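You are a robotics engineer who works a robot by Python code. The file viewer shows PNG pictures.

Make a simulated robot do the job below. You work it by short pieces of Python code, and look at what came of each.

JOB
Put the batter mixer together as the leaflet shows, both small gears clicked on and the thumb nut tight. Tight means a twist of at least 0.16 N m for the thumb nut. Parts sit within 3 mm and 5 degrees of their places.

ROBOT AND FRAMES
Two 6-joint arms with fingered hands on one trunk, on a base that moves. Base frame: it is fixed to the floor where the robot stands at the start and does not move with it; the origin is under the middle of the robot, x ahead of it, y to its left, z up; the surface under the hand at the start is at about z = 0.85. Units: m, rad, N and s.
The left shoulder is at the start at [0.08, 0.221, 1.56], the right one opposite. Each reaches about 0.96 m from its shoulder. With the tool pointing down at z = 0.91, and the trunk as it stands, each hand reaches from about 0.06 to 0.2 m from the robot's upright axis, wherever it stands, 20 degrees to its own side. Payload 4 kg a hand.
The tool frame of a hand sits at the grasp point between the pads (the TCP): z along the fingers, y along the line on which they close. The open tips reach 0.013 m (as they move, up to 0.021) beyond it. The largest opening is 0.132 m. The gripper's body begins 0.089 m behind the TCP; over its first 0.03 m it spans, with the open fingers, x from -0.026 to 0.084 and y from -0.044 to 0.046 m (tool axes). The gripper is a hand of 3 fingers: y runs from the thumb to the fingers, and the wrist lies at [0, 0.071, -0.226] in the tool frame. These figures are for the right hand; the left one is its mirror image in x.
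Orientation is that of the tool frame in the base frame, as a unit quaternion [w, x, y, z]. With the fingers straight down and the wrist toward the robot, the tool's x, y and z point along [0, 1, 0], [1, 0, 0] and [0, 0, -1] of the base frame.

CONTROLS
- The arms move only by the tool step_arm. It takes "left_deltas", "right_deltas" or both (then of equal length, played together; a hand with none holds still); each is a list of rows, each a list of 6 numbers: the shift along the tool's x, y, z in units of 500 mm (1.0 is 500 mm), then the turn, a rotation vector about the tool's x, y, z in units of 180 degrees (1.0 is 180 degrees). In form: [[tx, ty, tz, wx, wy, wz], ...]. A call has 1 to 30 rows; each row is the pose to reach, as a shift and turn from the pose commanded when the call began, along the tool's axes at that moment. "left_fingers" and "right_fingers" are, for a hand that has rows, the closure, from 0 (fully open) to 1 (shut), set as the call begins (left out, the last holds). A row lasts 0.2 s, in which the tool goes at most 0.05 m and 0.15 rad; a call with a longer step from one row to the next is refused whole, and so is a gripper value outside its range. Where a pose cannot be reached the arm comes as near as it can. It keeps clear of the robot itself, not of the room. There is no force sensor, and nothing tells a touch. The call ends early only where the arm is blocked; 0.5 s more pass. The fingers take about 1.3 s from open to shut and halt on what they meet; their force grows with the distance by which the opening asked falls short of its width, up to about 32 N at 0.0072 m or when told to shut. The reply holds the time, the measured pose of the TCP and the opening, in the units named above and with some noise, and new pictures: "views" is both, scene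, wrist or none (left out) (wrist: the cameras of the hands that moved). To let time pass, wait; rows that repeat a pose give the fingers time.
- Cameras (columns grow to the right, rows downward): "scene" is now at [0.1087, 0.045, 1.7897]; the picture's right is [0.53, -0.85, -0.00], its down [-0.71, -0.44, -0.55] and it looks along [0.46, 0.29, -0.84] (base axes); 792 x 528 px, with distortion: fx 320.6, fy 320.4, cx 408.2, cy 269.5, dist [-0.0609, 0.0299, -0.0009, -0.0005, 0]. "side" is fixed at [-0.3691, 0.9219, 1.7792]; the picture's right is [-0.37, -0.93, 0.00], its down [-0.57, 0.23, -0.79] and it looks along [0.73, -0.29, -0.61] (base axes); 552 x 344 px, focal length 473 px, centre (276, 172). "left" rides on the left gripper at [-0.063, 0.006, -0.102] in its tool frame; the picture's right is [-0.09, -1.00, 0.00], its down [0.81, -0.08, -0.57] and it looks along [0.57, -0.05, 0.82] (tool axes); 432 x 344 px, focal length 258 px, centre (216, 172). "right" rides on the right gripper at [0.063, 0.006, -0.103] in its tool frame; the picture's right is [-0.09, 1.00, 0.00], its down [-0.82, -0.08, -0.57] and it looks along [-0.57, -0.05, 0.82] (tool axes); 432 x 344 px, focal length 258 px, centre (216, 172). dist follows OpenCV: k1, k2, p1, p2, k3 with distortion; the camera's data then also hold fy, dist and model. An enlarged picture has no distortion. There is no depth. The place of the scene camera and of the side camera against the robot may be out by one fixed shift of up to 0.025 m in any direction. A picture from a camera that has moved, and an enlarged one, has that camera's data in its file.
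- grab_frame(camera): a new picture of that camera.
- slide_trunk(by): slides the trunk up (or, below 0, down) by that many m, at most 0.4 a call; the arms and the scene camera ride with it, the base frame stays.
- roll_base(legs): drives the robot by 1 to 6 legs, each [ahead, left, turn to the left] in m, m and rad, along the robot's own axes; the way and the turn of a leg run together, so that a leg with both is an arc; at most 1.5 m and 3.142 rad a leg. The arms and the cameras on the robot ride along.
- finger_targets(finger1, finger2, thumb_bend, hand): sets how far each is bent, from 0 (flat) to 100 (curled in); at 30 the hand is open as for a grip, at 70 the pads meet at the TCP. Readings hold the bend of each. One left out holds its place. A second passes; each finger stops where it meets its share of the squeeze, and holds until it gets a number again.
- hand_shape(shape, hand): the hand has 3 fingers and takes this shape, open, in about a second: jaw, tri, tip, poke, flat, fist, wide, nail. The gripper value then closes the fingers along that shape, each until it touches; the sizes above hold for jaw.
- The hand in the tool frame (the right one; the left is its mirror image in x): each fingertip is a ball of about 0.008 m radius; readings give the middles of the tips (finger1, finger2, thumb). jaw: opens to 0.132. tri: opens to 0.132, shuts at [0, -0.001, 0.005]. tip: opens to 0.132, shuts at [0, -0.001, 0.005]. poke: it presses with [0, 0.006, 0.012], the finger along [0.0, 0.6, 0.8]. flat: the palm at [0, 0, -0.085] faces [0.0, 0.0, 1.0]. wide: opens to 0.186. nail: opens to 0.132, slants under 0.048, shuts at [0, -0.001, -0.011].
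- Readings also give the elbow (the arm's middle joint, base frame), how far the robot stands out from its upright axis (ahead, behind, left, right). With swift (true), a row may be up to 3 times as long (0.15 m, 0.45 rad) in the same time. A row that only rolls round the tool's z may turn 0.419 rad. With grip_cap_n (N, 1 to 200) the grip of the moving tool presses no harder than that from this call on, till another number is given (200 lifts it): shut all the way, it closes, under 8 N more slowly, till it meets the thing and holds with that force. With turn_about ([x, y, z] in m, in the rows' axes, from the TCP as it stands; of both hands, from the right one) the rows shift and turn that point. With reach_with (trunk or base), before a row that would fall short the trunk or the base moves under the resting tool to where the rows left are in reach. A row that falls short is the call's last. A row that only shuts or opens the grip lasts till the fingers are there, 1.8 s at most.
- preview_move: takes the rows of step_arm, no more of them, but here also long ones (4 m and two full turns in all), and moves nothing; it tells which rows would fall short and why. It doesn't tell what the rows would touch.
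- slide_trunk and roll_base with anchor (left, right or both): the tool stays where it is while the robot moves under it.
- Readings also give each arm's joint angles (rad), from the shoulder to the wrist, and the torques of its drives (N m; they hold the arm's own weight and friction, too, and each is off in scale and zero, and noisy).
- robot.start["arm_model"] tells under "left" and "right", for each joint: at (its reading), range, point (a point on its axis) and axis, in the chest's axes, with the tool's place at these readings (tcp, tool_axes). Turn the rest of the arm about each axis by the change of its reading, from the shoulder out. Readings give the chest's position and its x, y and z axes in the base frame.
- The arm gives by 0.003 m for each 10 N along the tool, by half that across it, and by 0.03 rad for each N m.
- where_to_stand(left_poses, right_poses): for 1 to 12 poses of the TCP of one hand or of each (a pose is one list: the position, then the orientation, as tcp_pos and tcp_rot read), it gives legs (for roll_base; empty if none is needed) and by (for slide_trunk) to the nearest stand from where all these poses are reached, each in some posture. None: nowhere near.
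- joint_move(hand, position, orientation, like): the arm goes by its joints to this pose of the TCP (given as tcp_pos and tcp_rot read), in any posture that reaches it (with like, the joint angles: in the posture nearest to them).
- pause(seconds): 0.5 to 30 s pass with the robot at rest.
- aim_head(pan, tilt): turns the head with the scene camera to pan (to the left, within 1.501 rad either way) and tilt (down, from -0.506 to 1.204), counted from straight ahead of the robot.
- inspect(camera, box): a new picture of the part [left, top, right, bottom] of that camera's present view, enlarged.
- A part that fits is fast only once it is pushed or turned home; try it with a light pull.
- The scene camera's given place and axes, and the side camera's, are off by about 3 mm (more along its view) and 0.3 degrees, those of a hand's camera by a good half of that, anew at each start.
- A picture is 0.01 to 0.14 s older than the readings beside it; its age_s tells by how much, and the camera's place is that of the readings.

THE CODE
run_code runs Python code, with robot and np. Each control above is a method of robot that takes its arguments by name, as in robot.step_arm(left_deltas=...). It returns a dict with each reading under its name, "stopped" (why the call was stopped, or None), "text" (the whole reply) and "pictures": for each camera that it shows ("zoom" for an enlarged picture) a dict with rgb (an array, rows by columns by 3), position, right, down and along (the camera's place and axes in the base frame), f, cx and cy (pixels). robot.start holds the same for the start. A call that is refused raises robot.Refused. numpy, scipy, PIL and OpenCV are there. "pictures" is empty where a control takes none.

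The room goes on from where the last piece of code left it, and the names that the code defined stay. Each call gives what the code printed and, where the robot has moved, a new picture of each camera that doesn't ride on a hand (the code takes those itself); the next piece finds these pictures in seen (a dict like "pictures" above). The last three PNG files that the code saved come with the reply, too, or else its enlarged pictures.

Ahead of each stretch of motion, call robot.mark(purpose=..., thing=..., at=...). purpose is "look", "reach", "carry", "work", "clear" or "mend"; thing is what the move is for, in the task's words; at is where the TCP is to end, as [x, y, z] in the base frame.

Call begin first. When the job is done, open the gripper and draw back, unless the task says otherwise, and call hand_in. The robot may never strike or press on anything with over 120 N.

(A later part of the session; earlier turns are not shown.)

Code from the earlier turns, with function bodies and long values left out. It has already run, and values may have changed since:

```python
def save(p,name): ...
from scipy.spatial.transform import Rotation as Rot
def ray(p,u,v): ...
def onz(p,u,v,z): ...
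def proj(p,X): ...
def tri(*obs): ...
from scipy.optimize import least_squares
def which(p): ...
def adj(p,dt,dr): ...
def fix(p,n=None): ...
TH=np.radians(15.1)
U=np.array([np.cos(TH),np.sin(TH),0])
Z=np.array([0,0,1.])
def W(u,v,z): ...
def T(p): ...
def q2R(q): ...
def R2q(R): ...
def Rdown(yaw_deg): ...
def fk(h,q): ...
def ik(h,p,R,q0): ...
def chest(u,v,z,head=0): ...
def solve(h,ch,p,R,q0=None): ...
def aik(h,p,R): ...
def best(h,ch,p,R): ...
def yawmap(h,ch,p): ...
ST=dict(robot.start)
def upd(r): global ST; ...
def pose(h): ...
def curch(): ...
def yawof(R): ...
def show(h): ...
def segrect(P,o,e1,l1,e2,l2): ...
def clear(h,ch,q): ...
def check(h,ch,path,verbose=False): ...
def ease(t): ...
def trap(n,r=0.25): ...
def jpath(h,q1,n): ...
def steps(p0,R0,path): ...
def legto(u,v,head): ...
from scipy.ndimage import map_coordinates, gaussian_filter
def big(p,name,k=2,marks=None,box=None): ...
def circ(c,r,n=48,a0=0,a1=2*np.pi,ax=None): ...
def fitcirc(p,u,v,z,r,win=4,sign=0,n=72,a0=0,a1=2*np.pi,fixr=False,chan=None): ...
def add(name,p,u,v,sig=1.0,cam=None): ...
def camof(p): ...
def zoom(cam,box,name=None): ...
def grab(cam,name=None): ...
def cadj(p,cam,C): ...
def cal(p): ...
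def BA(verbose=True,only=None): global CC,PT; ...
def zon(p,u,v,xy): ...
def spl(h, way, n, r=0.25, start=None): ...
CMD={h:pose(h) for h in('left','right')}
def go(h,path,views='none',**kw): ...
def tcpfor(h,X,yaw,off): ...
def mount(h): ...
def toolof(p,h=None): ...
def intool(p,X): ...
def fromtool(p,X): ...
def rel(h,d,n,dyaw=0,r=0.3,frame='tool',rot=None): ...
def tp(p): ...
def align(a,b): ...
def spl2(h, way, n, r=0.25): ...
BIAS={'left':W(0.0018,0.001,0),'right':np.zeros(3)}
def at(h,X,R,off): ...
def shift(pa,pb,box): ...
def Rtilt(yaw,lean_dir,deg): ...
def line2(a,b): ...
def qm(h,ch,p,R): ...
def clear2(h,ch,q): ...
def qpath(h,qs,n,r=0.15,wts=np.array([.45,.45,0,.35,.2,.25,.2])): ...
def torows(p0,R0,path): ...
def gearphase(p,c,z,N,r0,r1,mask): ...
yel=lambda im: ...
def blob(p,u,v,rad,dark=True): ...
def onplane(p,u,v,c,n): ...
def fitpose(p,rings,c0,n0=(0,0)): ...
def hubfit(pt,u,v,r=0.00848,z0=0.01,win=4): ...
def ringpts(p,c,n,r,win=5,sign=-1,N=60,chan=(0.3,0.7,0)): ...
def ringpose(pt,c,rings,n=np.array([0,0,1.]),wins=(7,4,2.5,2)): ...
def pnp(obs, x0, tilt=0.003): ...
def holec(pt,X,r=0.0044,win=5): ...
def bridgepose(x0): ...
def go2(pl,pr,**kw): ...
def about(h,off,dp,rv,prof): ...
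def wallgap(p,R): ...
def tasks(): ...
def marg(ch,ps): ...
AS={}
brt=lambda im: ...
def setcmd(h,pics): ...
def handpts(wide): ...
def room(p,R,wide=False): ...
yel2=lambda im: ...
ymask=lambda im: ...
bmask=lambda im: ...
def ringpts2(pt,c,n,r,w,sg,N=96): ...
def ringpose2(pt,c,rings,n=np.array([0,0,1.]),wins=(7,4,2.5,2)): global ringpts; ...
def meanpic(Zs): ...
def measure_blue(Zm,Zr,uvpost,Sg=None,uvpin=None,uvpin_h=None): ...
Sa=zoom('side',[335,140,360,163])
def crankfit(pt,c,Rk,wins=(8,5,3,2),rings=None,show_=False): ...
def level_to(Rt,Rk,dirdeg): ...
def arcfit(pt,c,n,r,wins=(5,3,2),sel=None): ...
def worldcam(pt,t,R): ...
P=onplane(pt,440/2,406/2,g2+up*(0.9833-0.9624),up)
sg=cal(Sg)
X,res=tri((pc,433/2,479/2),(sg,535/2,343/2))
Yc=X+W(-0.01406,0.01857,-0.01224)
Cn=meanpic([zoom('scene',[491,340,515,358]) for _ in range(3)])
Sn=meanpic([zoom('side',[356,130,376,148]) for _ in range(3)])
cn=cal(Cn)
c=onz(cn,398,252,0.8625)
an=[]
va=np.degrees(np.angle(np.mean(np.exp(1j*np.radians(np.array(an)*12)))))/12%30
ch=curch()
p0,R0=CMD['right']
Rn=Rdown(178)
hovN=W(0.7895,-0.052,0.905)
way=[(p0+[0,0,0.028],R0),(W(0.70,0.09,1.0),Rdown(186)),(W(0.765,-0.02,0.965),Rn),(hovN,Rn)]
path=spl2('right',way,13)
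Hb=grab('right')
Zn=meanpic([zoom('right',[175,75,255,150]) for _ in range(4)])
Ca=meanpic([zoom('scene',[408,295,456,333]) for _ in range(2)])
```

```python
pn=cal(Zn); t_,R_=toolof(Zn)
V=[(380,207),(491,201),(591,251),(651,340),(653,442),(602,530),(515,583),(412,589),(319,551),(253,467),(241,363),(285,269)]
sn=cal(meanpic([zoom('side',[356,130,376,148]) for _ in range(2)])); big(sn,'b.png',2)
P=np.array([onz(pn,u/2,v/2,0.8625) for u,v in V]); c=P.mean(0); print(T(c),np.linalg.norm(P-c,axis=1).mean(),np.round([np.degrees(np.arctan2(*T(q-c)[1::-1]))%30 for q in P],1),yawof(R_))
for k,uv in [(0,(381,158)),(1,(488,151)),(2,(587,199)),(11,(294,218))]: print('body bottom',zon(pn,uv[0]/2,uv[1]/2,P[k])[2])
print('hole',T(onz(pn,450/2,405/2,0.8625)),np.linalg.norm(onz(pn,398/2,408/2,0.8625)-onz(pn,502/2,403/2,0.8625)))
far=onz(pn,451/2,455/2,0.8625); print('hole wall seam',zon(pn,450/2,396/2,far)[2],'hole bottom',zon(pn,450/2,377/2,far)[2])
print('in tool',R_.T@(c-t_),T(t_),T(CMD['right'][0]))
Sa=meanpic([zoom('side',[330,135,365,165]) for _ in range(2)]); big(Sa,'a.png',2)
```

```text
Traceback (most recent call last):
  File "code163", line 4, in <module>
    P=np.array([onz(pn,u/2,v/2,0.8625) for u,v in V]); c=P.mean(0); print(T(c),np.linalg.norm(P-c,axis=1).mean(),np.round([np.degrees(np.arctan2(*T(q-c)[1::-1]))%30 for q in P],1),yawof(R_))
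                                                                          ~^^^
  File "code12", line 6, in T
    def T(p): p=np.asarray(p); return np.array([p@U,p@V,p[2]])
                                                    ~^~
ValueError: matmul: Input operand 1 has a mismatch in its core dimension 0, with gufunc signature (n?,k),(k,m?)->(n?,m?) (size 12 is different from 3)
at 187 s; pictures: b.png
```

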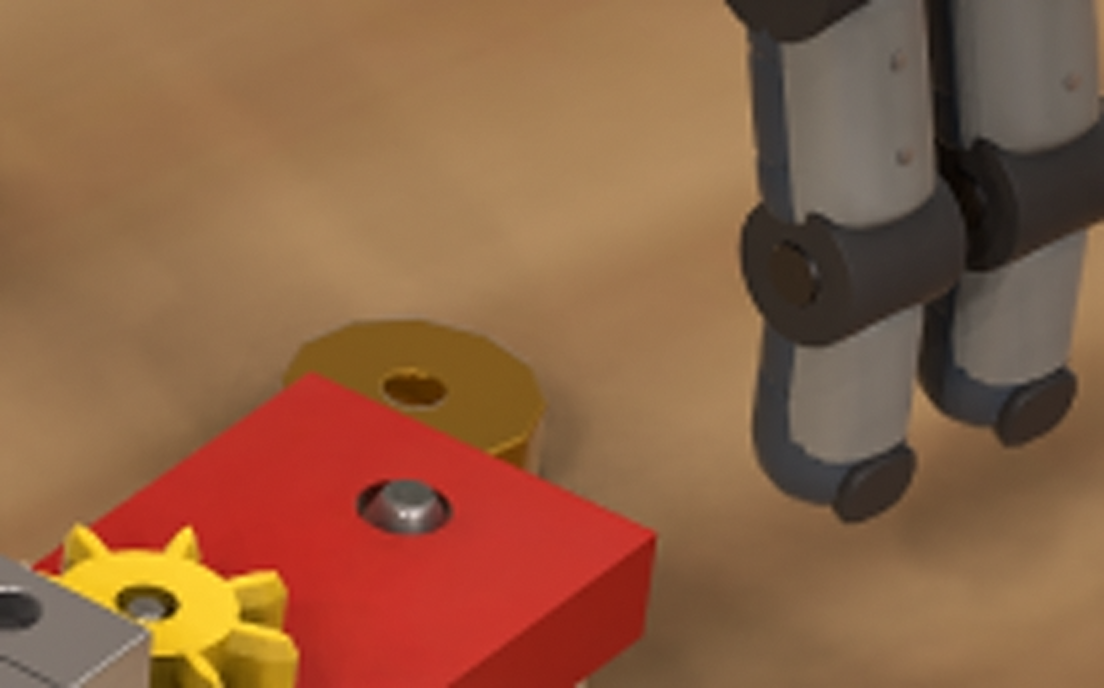

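```python
NV=V; V=np.array([-np.sin(TH),np.cos(TH),0.]); print(U,V,Z,T(AS['post2']))
P_=np.array([onz(pn,u/2,v/2,0.8625) for u,v in NV]); c=P_.mean(0); print(T(c),np.linalg.norm(P_-c,axis=1).mean(),np.round([np.degrees(np.arctan2(*T(q-c)[1::-1]))%30 for q in P_],1),yawof(R_))
for k,uv in [(0,(381,158)),(1,(488,151)),(2,(587,199)),(11,(294,218))]: print('body bottom',zon(pn,uv[0]/2,uv[1]/2,P_[k])[2])
print('hole',T(onz(pn,450/2,405/2,0.8625)),np.linalg.norm(onz(pn,398/2,408/2,0.8625)-onz(pn,502/2,403/2,0.8625)))
far=onz(pn,451/2,455/2,0.8625); print('hole wall seam',zon(pn,450/2,396/2,far)[2],'hole bottom',zon(pn,450/2,377/2,far)[2])
print('in tool',R_.T@(c-t_),T(t_),T(CMD['right'][0]))
Xn,res=tri((pn,450/2,405/2),(sn,414/2,388/2)); print('tri',T(Xn),res,R_.T@(Xn-t_))
Sa=meanpic([zoom('side',[330,135,365,165]) for _ in range(2)]); big(Sa,'a.png',2)
```

```text
[0.9655 0.2605 0.    ] [-0.2605  0.9655  0.    ] [0. 0. 1.] [0.6742 0.1436 0.9833]
[ 0.7885 -0.0492  0.8625] 0.013886424857052897 [11.4 12.3 12.3 12.  12.  11.9 12.1 12.4 13.3 11.9 11.1 11.8] 178.14730305081846
body bottom 0.8528853265836822
body bottom 0.8525738494871318
body bottom 0.8526936641610012
body bottom 0.8528829557252648
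hole [ 0.7885 -0.0491  0.8625] 0.0068759779664152
hole wall seam 0.8526624916938967 hole bottom 0.8492773888284634
in tool [-0.0009  0.0014  0.0442] [ 0.7898 -0.0499  0.9067] [ 0.7895 -0.052   0.905 ]
tri [ 0.7879 -0.05    0.8637] [0.0006, 0.0006] [-0.     0.002  0.043]
at 187 s; pictures: a.png
```

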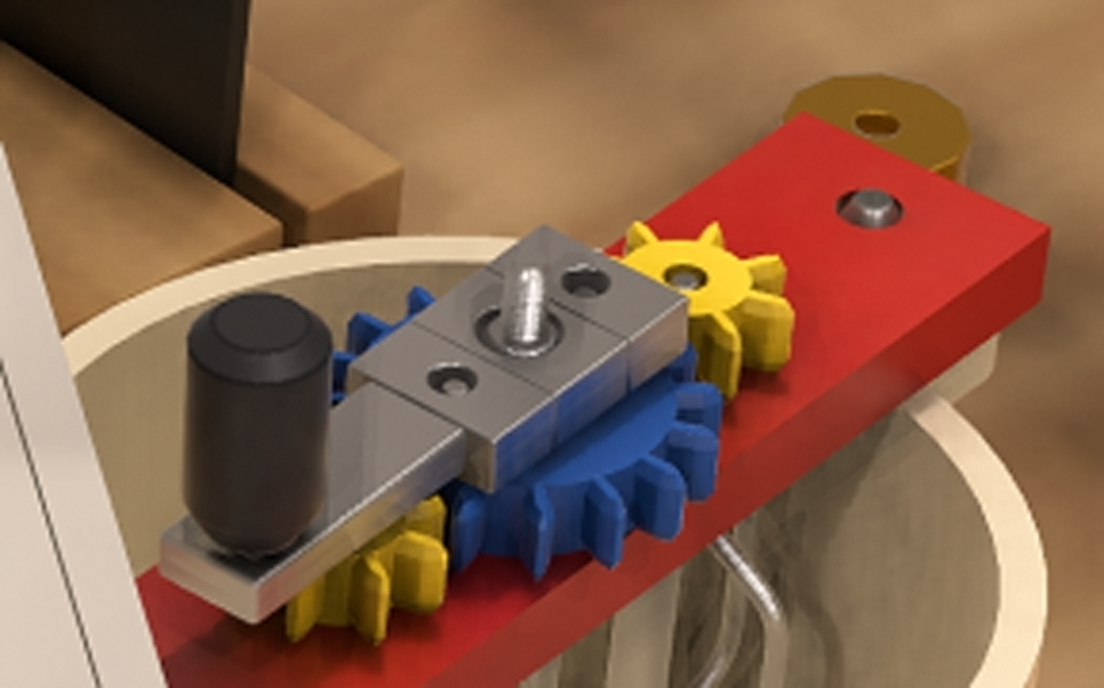

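```python
path=rel('right',R_@[-0.0005,0.0006,0]+[0,0,-0.0425],7,dyaw=-1.0,frame='w')
robot.mark(purpose='reach',thing='thumb nut',at=list(map(float,path[-1][0])))
go('right',path,fingers=0.72,grip_cap_n=10)
print(ST['right_fingertips'])
Zn=meanpic([zoom('right',[150,100,280,200]) for _ in range(4)]); big(Zn,'b.png',2)
sn=cal(meanpic([zoom('side',[350,122,382,150]) for _ in range(2)])); big(sn,'a.png',2)
print(T(toolof(Zn)[0]))
```

```text
right at [ 0.7873 -0.0506  0.8636] err mm [-1.6  0.8  1.1] rot err mrad [-2.1 -4.   7. ] gap 0.0383 t 188.6
[[0.0126, 0.0235, 0.0038], [-0.0122, 0.0248, 0.0039], [0.0004, -0.0225, 0.0023]]
[ 0.788  -0.05    0.8618]
at 189 s; pictures: scene, side, b.png, a.png
```

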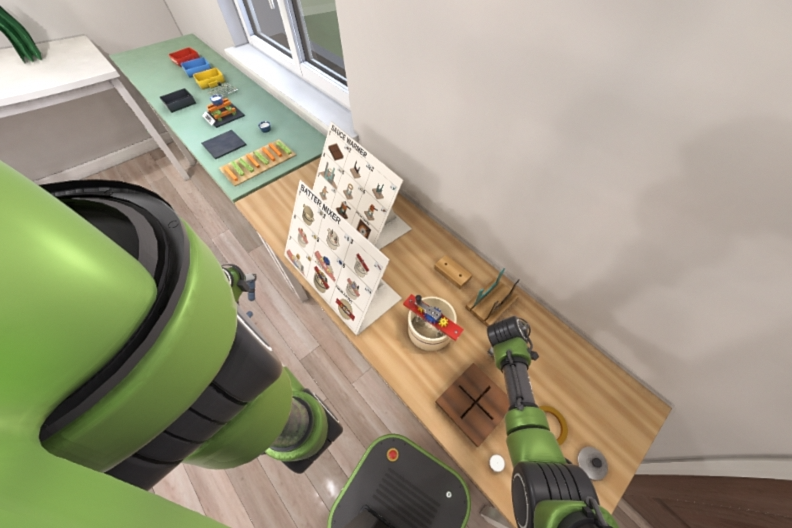

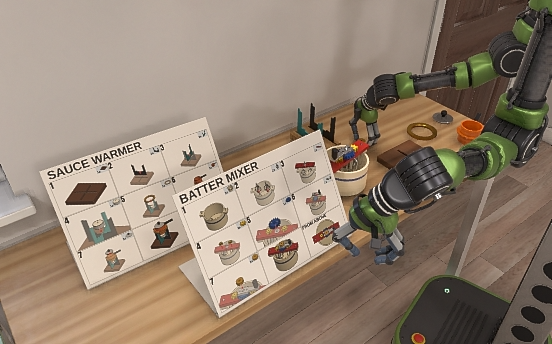

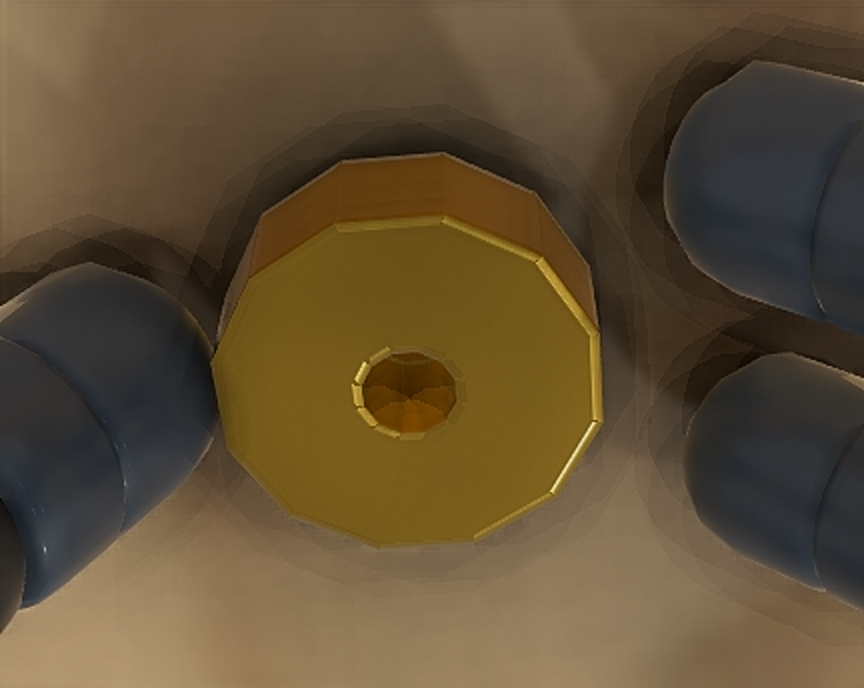

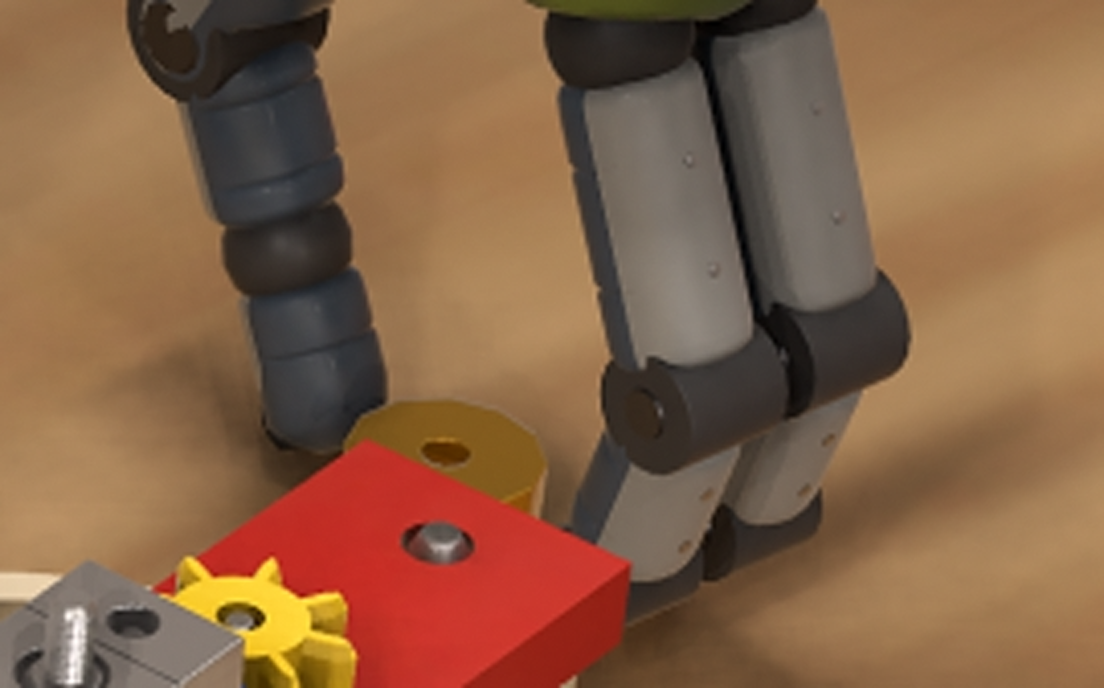

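```python
def nutfit(pt,c,Rn,wins=(8,5,3,2),ap=0.0134):
    # top face of the 12-sided nut: edge points on its outline and on the bore
    im=np.asarray(pt['rgb']).astype(float); G3=[gaussian_filter(im[...,k],0.8) for k in range(3)]; c=np.array(c,float)
    for w in wins:
        obs=[]
        for k in range(12):
            a=k*np.pi/6; n=Rn@[np.cos(a),np.sin(a),0]; e=Rn@[-np.sin(a),np.cos(a),0]
            for s in np.linspace(-0.0026,0.0026,6):
                X=c+n*ap+e*s; P=proj(pt,X); N=proj(pt,X+n*1e-4)-P; N/=np.linalg.norm(N); t=np.arange(-w,w+.01,.125); S=P+t[:,None]*N
                G=sum(np.gradient(map_coordinates(g,[S[:,1]-.5,S[:,0]-.5],order=1,mode='nearest'))**2 for g in G3); j=G.argmax()
                if 0<j<len(t)-1: obs.append((k,S[j]))
        def f(x):
            R=Rot.from_rotvec(x[3:]).as_matrix()@Rn
            return np.array([(onplane(pt,*uv,x[:3],R[:,2])-x[:3])@(R@[np.cos(k*np.pi/6),np.sin(k*np.pi/6),0])-ap for k,uv in obs])*1e4
        so=least_squares(f,list(c)+[0,0,0],x_scale=[1e-3]*3+[.02]*3,loss='cauchy',f_scale=0.8); c=so.x[:3]; Rn=Rot.from_rotvec(so.x[3:]).as_matrix()@Rn
    return c,Rn,round(so.cost,1),np.array([o[1] for o in obs])
pt=tp(Zn); cN0=onz(pt,409/2,393/2,0.0); print(cN0)
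cN,RN,cost,E=nutfit(pt,cN0,np.eye(3)); print(cN*1000,Rot.from_matrix(RN).as_rotvec(degrees=True),cost)
p0,R0=CMD['right']
go('right',[(p0,R0)]*3,fingers=1.0,grip_cap_n=10); print(ST['right_fingertips'],ST['right_bend'])
Zn1=meanpic([zoom('right',[150,100,280,200]) for _ in range(2)]); big(Zn1,'a.png',2)
cN1,RN1,cost,E=nutfit(tp(Zn1),cN+[0,0.001,0],RN,wins=(14,8,5,3,2)); print(cN1*1000,Rot.from_matrix(RN1).as_rotvec(degrees=True),cost)
```

```text
[-0.0004 -0.0011  0.    ]
[-1.9932 -1.7161  2.7279] [-0.2466 -1.8307 -0.1074] 19.3
right at [ 0.7879 -0.0505  0.8642] err mm [-1.   1.   1.7] rot err mrad [-0.9 -5.6  7. ] gap 0.0198 t 190.0
[[0.0121, 0.0191, 0.0056], [-0.0127, 0.0181, 0.0048], [-0.0009, -0.0156, 0.0038]] [64.0, 64.0, 65.0]
[  6.6307   0.898  -11.3181] [-4.0456 10.1058 -8.5504] 20.5
at 190 s; pictures: scene, side, a.png
```

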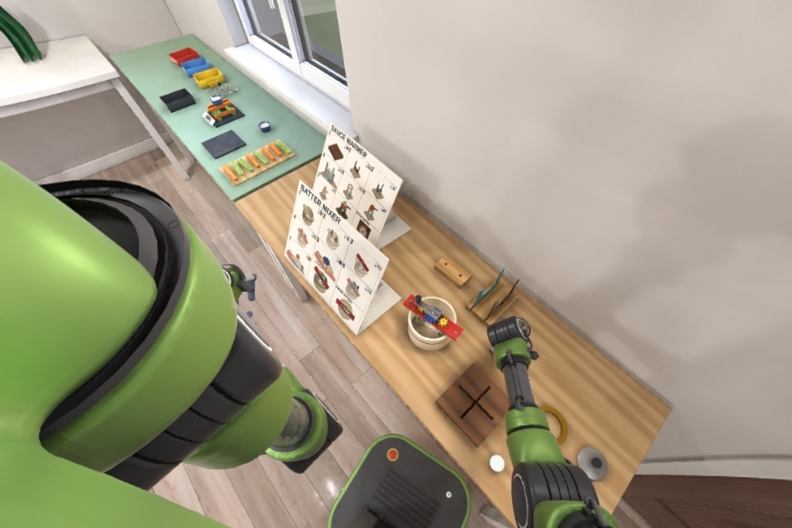

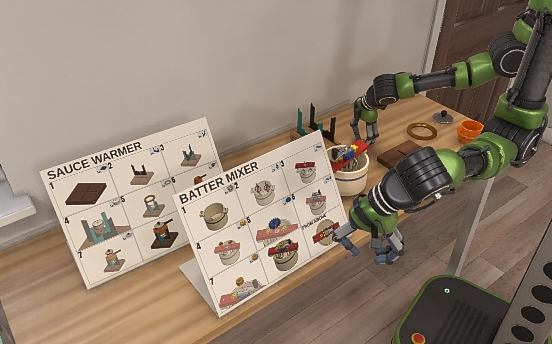

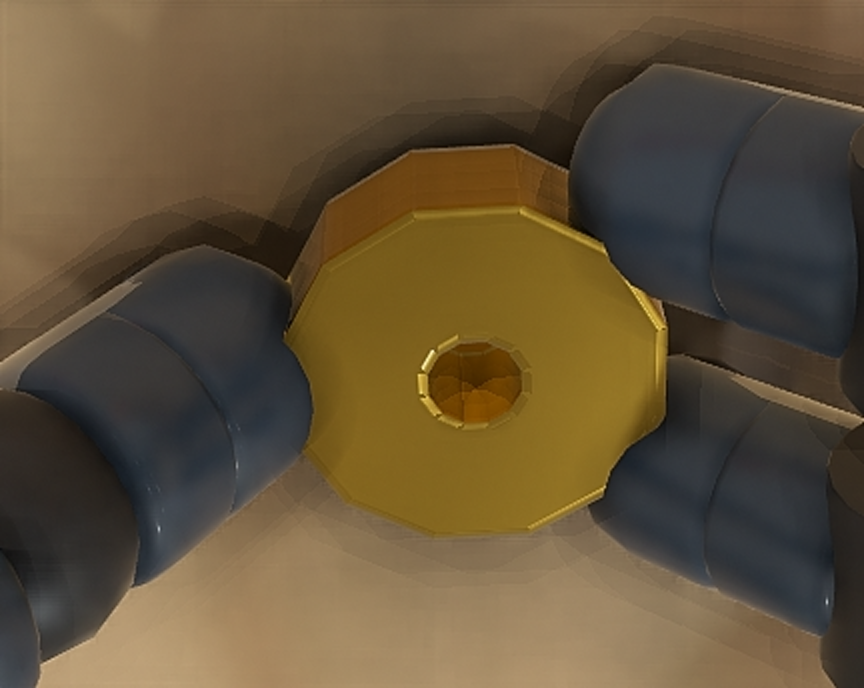

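```python
p0,R0=CMD['right']
robot.mark(purpose='carry',thing='thumb nut',at=list(map(float,W(0.674,0.1434,0.995))))
go('right',[(p0+[0,0,z],R0) for z in (0.006,0.014,0.026,0.04,0.05)])
print(ST['right_fingertips'],ST['right_bend'])
Zn1=meanpic([zoom('right',[150,100,280,200]) for _ in range(3)]); big(Zn1,'a.png',2)
sn=cal(meanpic([zoom('side',[352,112,384,138]) for _ in range(2)])); big(sn,'b.png',2)
```

```text
right at [ 0.7884 -0.0498  0.9131] err mm [-0.5  1.7  0.6] rot err mrad [-0.9 -5.6  4.2] gap 0.0187 t 191.6
[[0.0121, 0.0191, 0.0056], [-0.0127, 0.0181, 0.0048], [-0.0009, -0.0156, 0.0038]] [63.0, 64.0, 65.0]
at 192 s; pictures: scene, side, a.png, b.png
```

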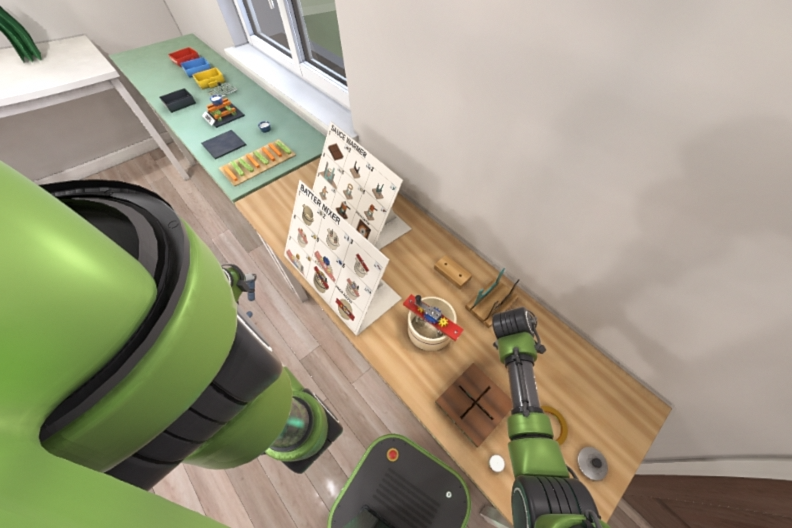

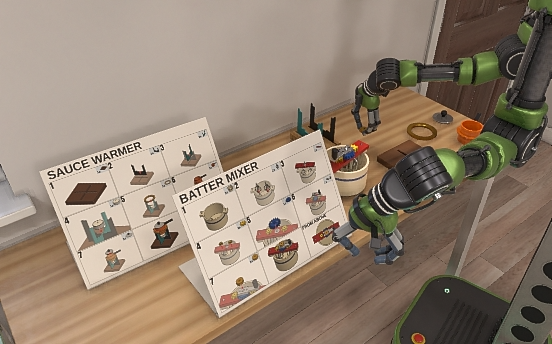

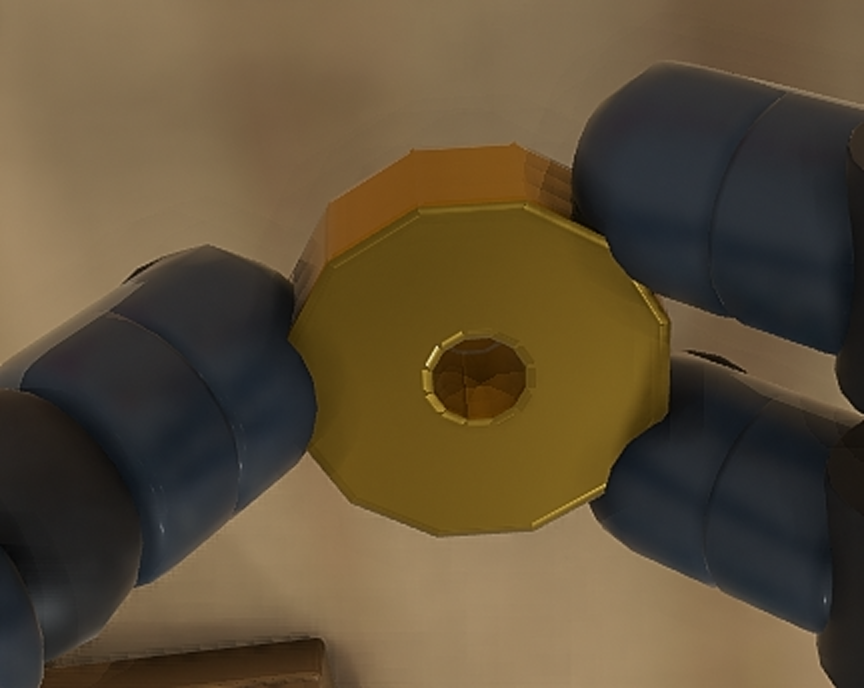

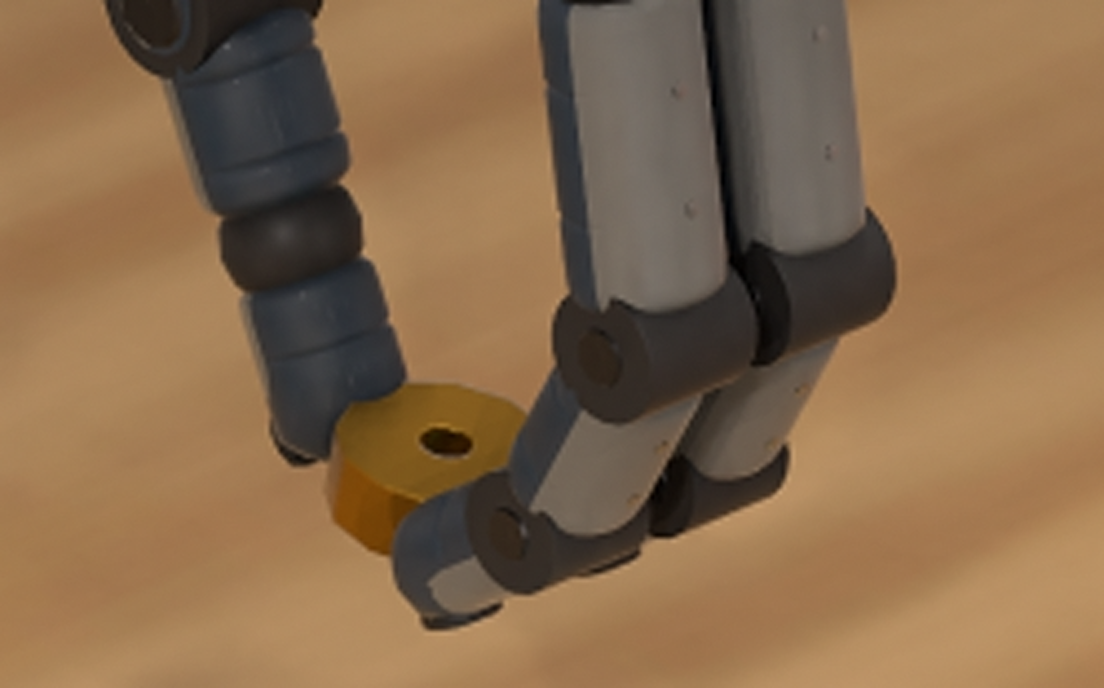

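```python
def nutpnp(pt,top,bot,c0,Rv=0.0139,hole=None):
    def mdl(k,z): a=np.radians(-15+30*k); return np.array([Rv*np.cos(a),Rv*np.sin(a),z])
    def f(x):
        R=Rot.from_rotvec(x[3:]).as_matrix()
        o=[proj(pt,x[:3]+R@mdl(k,0.0003))-np.array(uv)/2 for k,uv in top.items()]+[proj(pt,x[:3]+R@mdl(k,0.0098))-np.array(uv)/2 for k,uv in bot.items()]
        if hole is not None: o.append(proj(pt,x[:3])-np.array(hole)/2)
        return np.concatenate(o)
    s=least_squares(f,list(c0)+[0,0,0],x_scale=[1e-3]*3+[.02]*3,loss='soft_l1',f_scale=0.7)
    return s.x[:3],Rot.from_rotvec(s.x[3:]).as_matrix(),np.round(np.abs(f(s.x)).max(),2)
top0=dict(enumerate([(336,224),(443,216),(541,259),(600,333),(603,422),(555,494),(474,540),(380,547),(292,515),(230,448),(213,356),(251,277)])); bot0={0:(342,159),1:(444,152),2:(535,190),11:(262,214)}
c,Rr,e=nutpnp(tp(Zn),top0,bot0,[0,0,0],hole=(409,393)); print(c*1000,Rot.from_matrix(Rr).as_rotvec(degrees=True),e,T(toolof(Zn)[1]@Rr[:,2]))
top1={0:(417,206),1:(526,202),3:(670,322),4:(668,416),6:(533,531),7:(440,537),8:(355,503),11:(329,263)}; bot1={0:(413,150),1:(516,144),11:(329,202)}
cN,RN,e=nutpnp(tp(Zn1),top1,bot1,[0,0.003,0],hole=(479,378)); print(cN*1000,Rot.from_matrix(RN).as_rotvec(degrees=True),e,T(toolof(Zn1)[1]@RN[:,2]))
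t_,R_=toolof(Zn1); w=lambda x:t_+R_@x
X,res=tri((cal(Zn1),479/2,378/2),(sn,446/2,440/2)); print(T(X),res,T(w(cN)))
off=X-w(cN)
vs=np.array([w(cN+RN@np.array([0.0139*np.cos(np.radians(-15+30*k)),0.0139*np.sin(np.radians(-15+30*k)),z]))+off for k in range(12) for z in (0.0003,0.0098)])
big(sn,'b.png',2,marks=[proj(sn,vs)+(np.array([446,440])/2-proj(sn,X))])
```

```text
[-0.5447 -1.096   0.1521] [-0.2713  0.6294  0.0441] 2.83 [-0.003  -0.0133 -0.9999]
[-0.5233  3.8419  1.0437] [ 2.2071 -0.9221  2.1768] 2.66 [ 0.0434  0.0108 -0.999 ]
[ 0.784  -0.0491  0.9134] [0.0007, 0.0007] [ 0.7846 -0.0482  0.9131]
at 192 s; pictures: b.png
```

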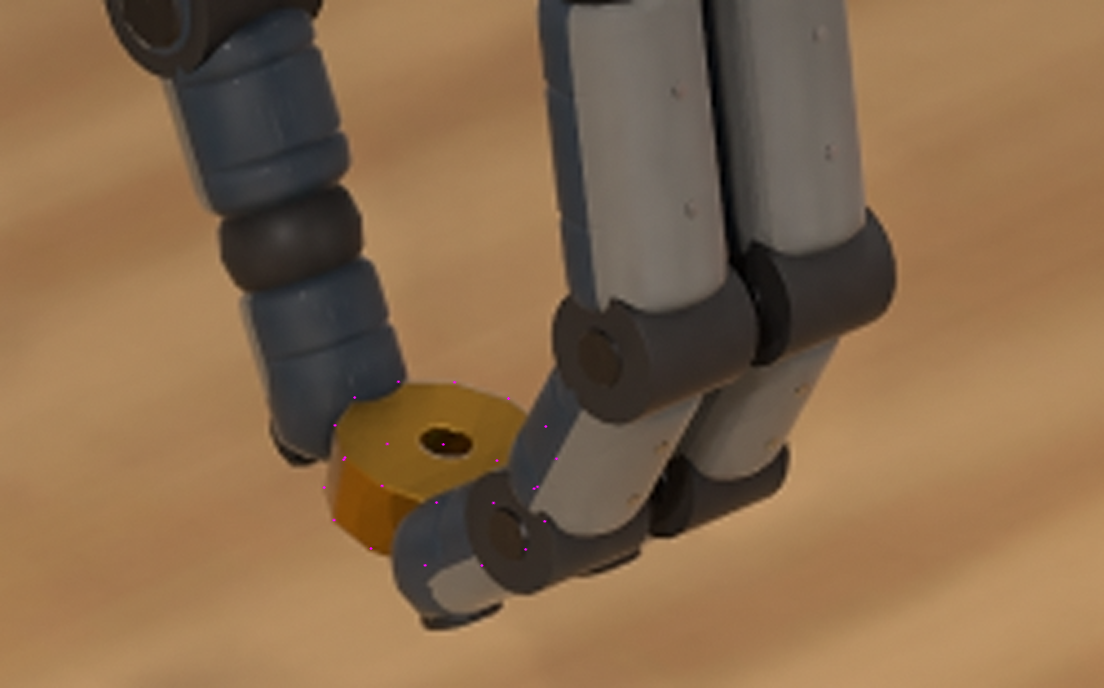

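```python
def nutR(Rt,n,yaw):
    A=align(Rt@n,-Z)@Rt; return Rot.from_euler('z',np.radians(yaw-yawof(A))).as_matrix()@A
nN=RN[:,2]; p0,R0=CMD['right']
Rs=nutR(R0,nN,228); print(T(Rs[:,2]))
POST=W(0.6744,0.1434,0)
BIAS['right']=W(-0.001,0.0,0.0005)
hov=at('right',POST+[0,0,1.005],Rs,cN)
way=[(W(0.775,-0.025,0.965),nutR(R0,nN,185)),(W(0.725,0.065,1.012),nutR(R0,nN,208)),(hov,Rs)]
path=spl2('right',way,13); print(steps(p0,R0,path),check('right',curch(),path),min(room(p,R)[1] for p,R in path))
for p,R in path: print(T(p),round(yawof(R)))
go('right',path)
Hb=grab('right'); big(Hb,'c.png',2)
Zn2=meanpic([zoom('right',[150,100,280,200]) for _ in range(3)]); big(Zn2,'b.png',2)
Sg=meanpic([zoom('side',[328,125,368,163]) for _ in range(2)]); big(Sg,'a.png',2)
```

```text
[-0.0145 -0.0391 -0.9991]
(np.float64(0.027192382311260622), 0.09308767319473032) (np.float64(0.138), {'leaf': 0.095, 'leaf2': 0.303, 'wall': 0.147}) 0.0413
[ 0.7876 -0.049   0.9195] 178
[ 0.7844 -0.0427  0.9354] 180
[ 0.7785 -0.0315  0.9567] 183
[ 0.7701 -0.0159  0.9737] 188
[0.7597 0.0031 0.9886] 193
[0.7479 0.0242 1.0011] 198
[0.7356 0.0462 1.0094] 203
[0.7235 0.0676 1.012 ] 209
[0.7115 0.0888 1.0118] 214
[0.6991 0.1103 1.0108] 219
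[0.6883 0.1288 1.0087] 224
[0.6814 0.1408 1.0066] 227
[0.6784 0.1459 1.0054] 228
right at [0.6768 0.1473 1.0075] err mm [-1.5  1.3  2.1] rot err mrad [-1.6 -1.5  0.6] gap 0.0187 t 194.6
at 195 s; pictures: scene, side, c.png, b.png, a.png
```

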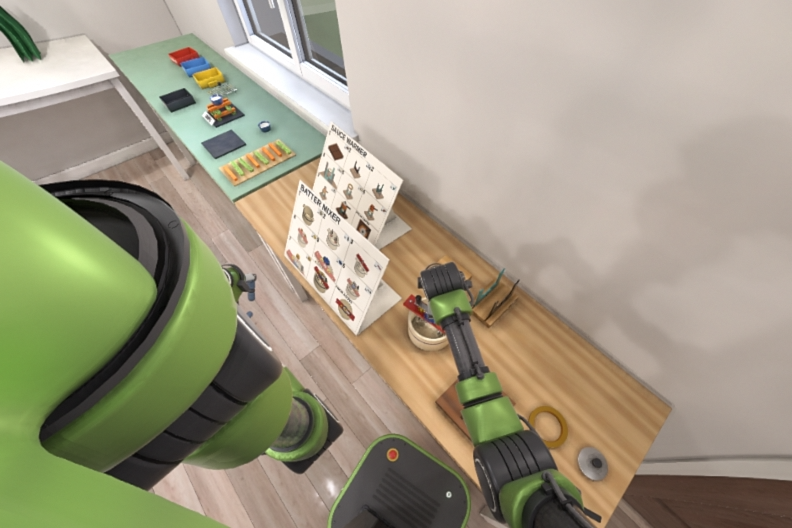

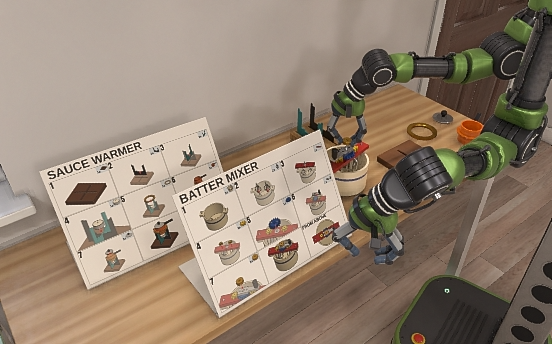

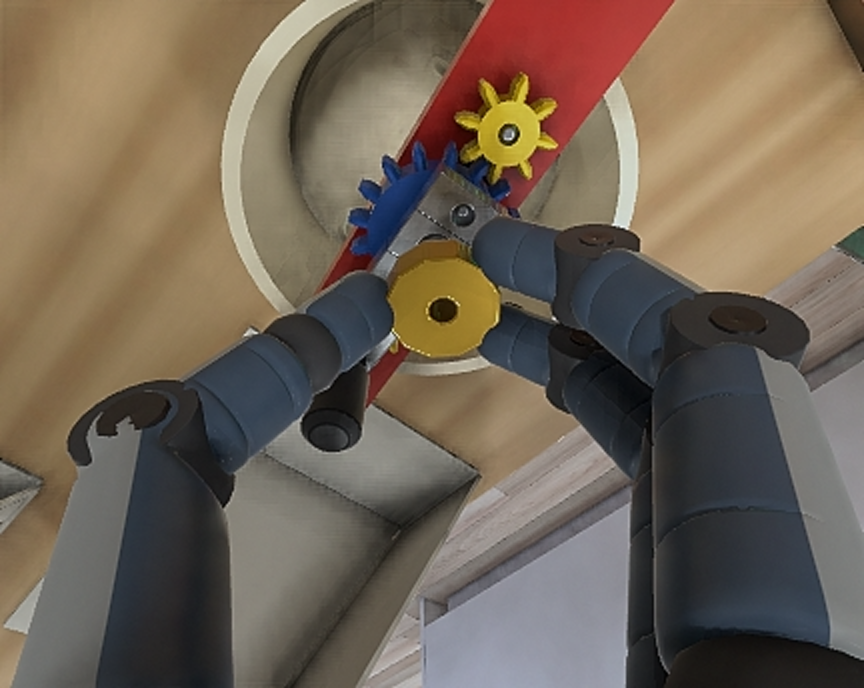

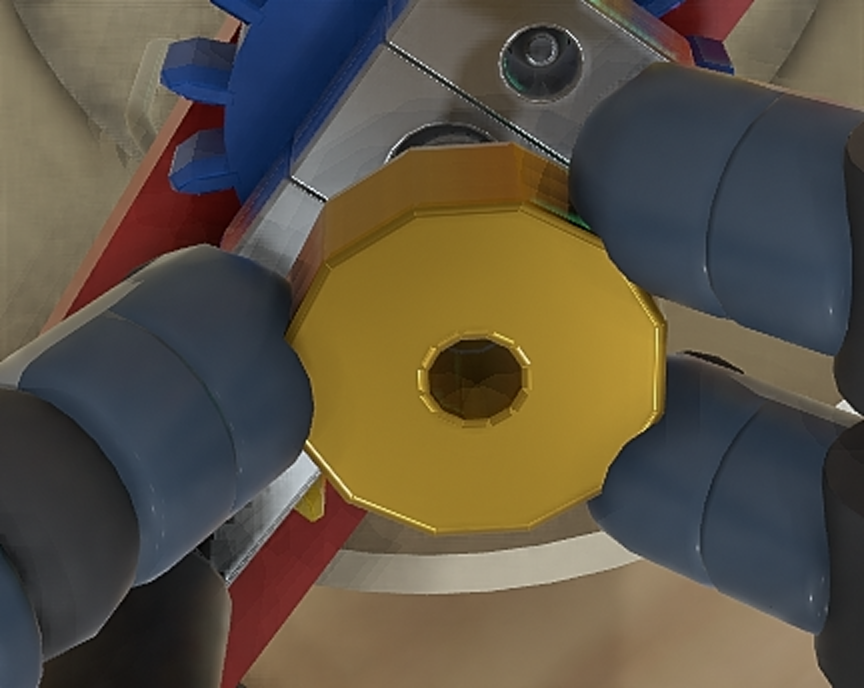

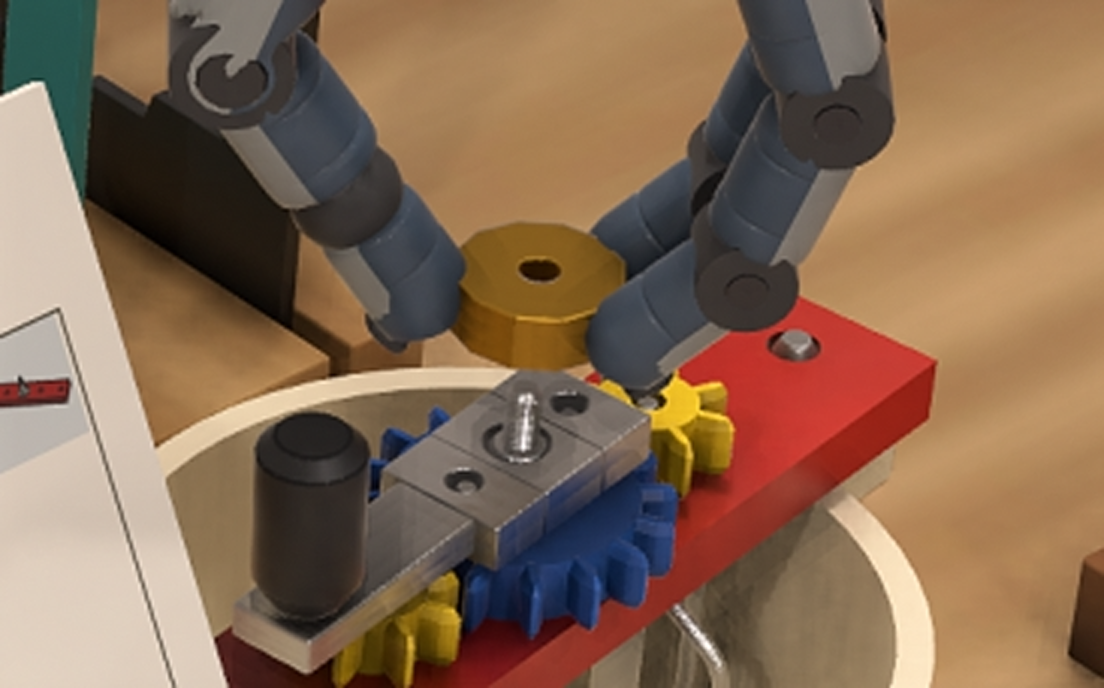

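```python
Zt=meanpic([zoom('right',[195,25,305,125]) for _ in range(3)]); ptt=tp(Zt); t_,R_=toolof(Zt); up=R_.T@Z
g0=onplane(tp(Hb),509/2,134/2,R_.T@(AS['gR2']-t_),up)
g,gn,cost=ringpose2(ptt,g0,[(0.0085,0),(0.00302,0)],-up,wins=(6,4,2.5,2)); print('gR',g*1000,T(R_@gn),cost)
big(Zt,'b.png',2,marks=[proj(ptt,circ(g,0.0085,ax=gn))])
tcor=AS['gR2']-R_@g; print('tool corrected',T(tcor),T(t_))
sg=cal(Sg); pt=tp(Zn2); pcw=worldcam(pt,tcor,R_)
X,res=tri((pcw,474/2,379/2),(sg,540/2,269/2)); print('nut top',T(X),res)
Y,res=tri((pcw,540/2,46/2),(sg,570/2,410/2)); print('pinR~',T(Y),res,T(onz(pcw,540/2,46/2,0.9703)),T(AS['pinR2']))
Y,res=tri((pcw,541/2,62/2),(sg,570/2,403/2)); print('small hole',T(Y),res)
print('post by side',T(onz(sg,526/2,392/2,0.9833)),proj(sg,AS['post2'])*2,'gR by side',proj(sg,AS['gR2'])*2)
top1={0:(415,208),1:(523,204),3:(665,323),4:(663,414),6:(529,528),7:(436,533),8:(351,501),11:(326,264)}; bot1={0:(411,149),1:(513,143),11:(326,201)}
cN2,RN2,e=nutpnp(pt,top1,bot1,cN,hole=(474,379)); print(cN2*1000,Rot.from_matrix(RN2).as_rotvec(degrees=True),e,'axis',T(R_@RN2[:,2]),T(tcor+R_@cN2))
vs=np.array([X+R_@(RN2@np.array([0.0139*np.cos(np.radians(-15+30*k)),0.0139*np.sin(np.radians(-15+30*k)),z])) for k in range(12) for z in (0.0003,0.0098)])
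S2=meanpic([zoom('side',[338,132,358,152]) for _ in range(2)]); s2=cal(S2)
big(S2,'a.png',2,marks=[proj(s2,vs),proj(s2,AS['post2']),proj(s2,X)])
```

```text
gR [26.2529 24.531  47.0752] [-0.0015  0.0003 -1.    ] 12.9
tool corrected [0.6771 0.1459 1.008 ] [0.6765 0.1471 1.0063]
nut top [0.674  0.1439 1.006 ] [0.0, 0.0]
pinR~ [0.6769 0.1301 0.9714] [0.0001, 0.0001] [0.6766 0.1304 0.9703] [0.6765 0.13   0.9703]
small hole [0.6764 0.1307 0.9732] [0.0, 0.0]
post by side [0.673  0.145  0.9833] [527.1368 385.7095] gR by side [649.4221 400.2523]
[-0.7642  3.5767  1.5328] [2.22   0.2775 2.4258] 1.97 axis [ 0.0196 -0.0166 -0.9997] [0.6741 0.1437 1.0066]
at 195 s; pictures: b.png, a.png
```

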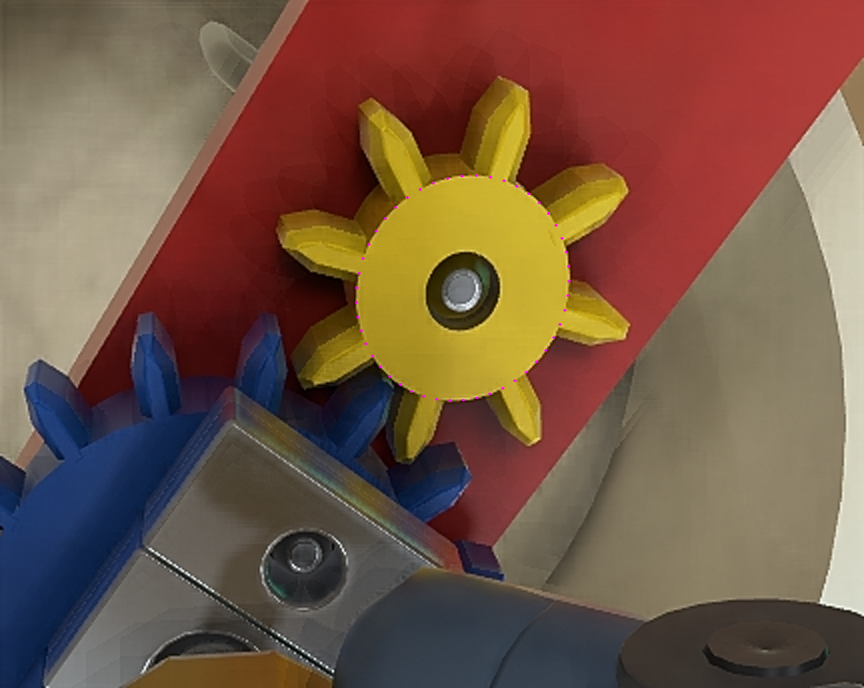

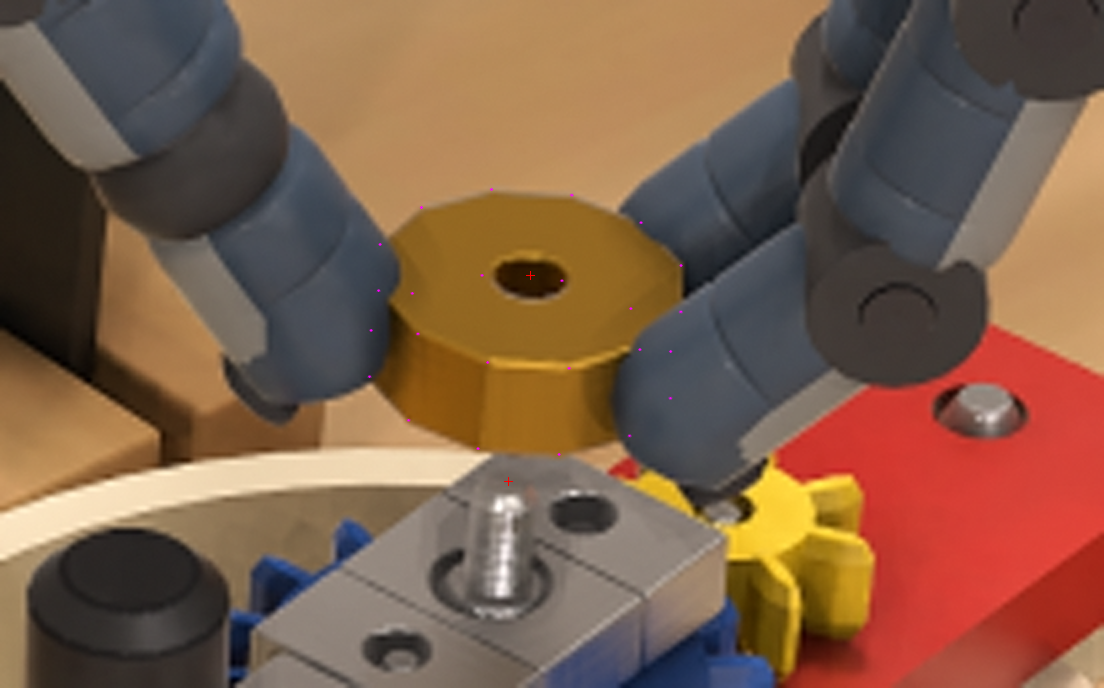

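```python
p0,R0=CMD['right']; d=W(0.0001,-0.0002,0)
go('right',[(p0+d+[0,0,-zz],R0) for zz in (0.003,0.007,0.010,0.012,0.0135)])
print(ST['right_fingertips'],ST['right_joint torques'])
Zn2=meanpic([zoom('right',[150,100,280,200]) for _ in range(3)]); big(Zn2,'b.png',2)
S2=meanpic([zoom('side',[338,135,358,155]) for _ in range(2)]); big(S2,'a.png',2)
```

```text
right at [0.676  0.1467 0.9923] err mm [-2.4  0.9  0.4] rot err mrad [-0.8 -4.2 -1.3] gap 0.0175 t 195.9
[[0.0122, 0.0181, 0.0049], [-0.0127, 0.0181, 0.0048], [0.0001, -0.0169, 0.0041]] [0.35, 18.77, -1.31, 7.41, -0.14, 0.57, -0.14]
at 196 s; pictures: scene, side, b.png, a.png
```

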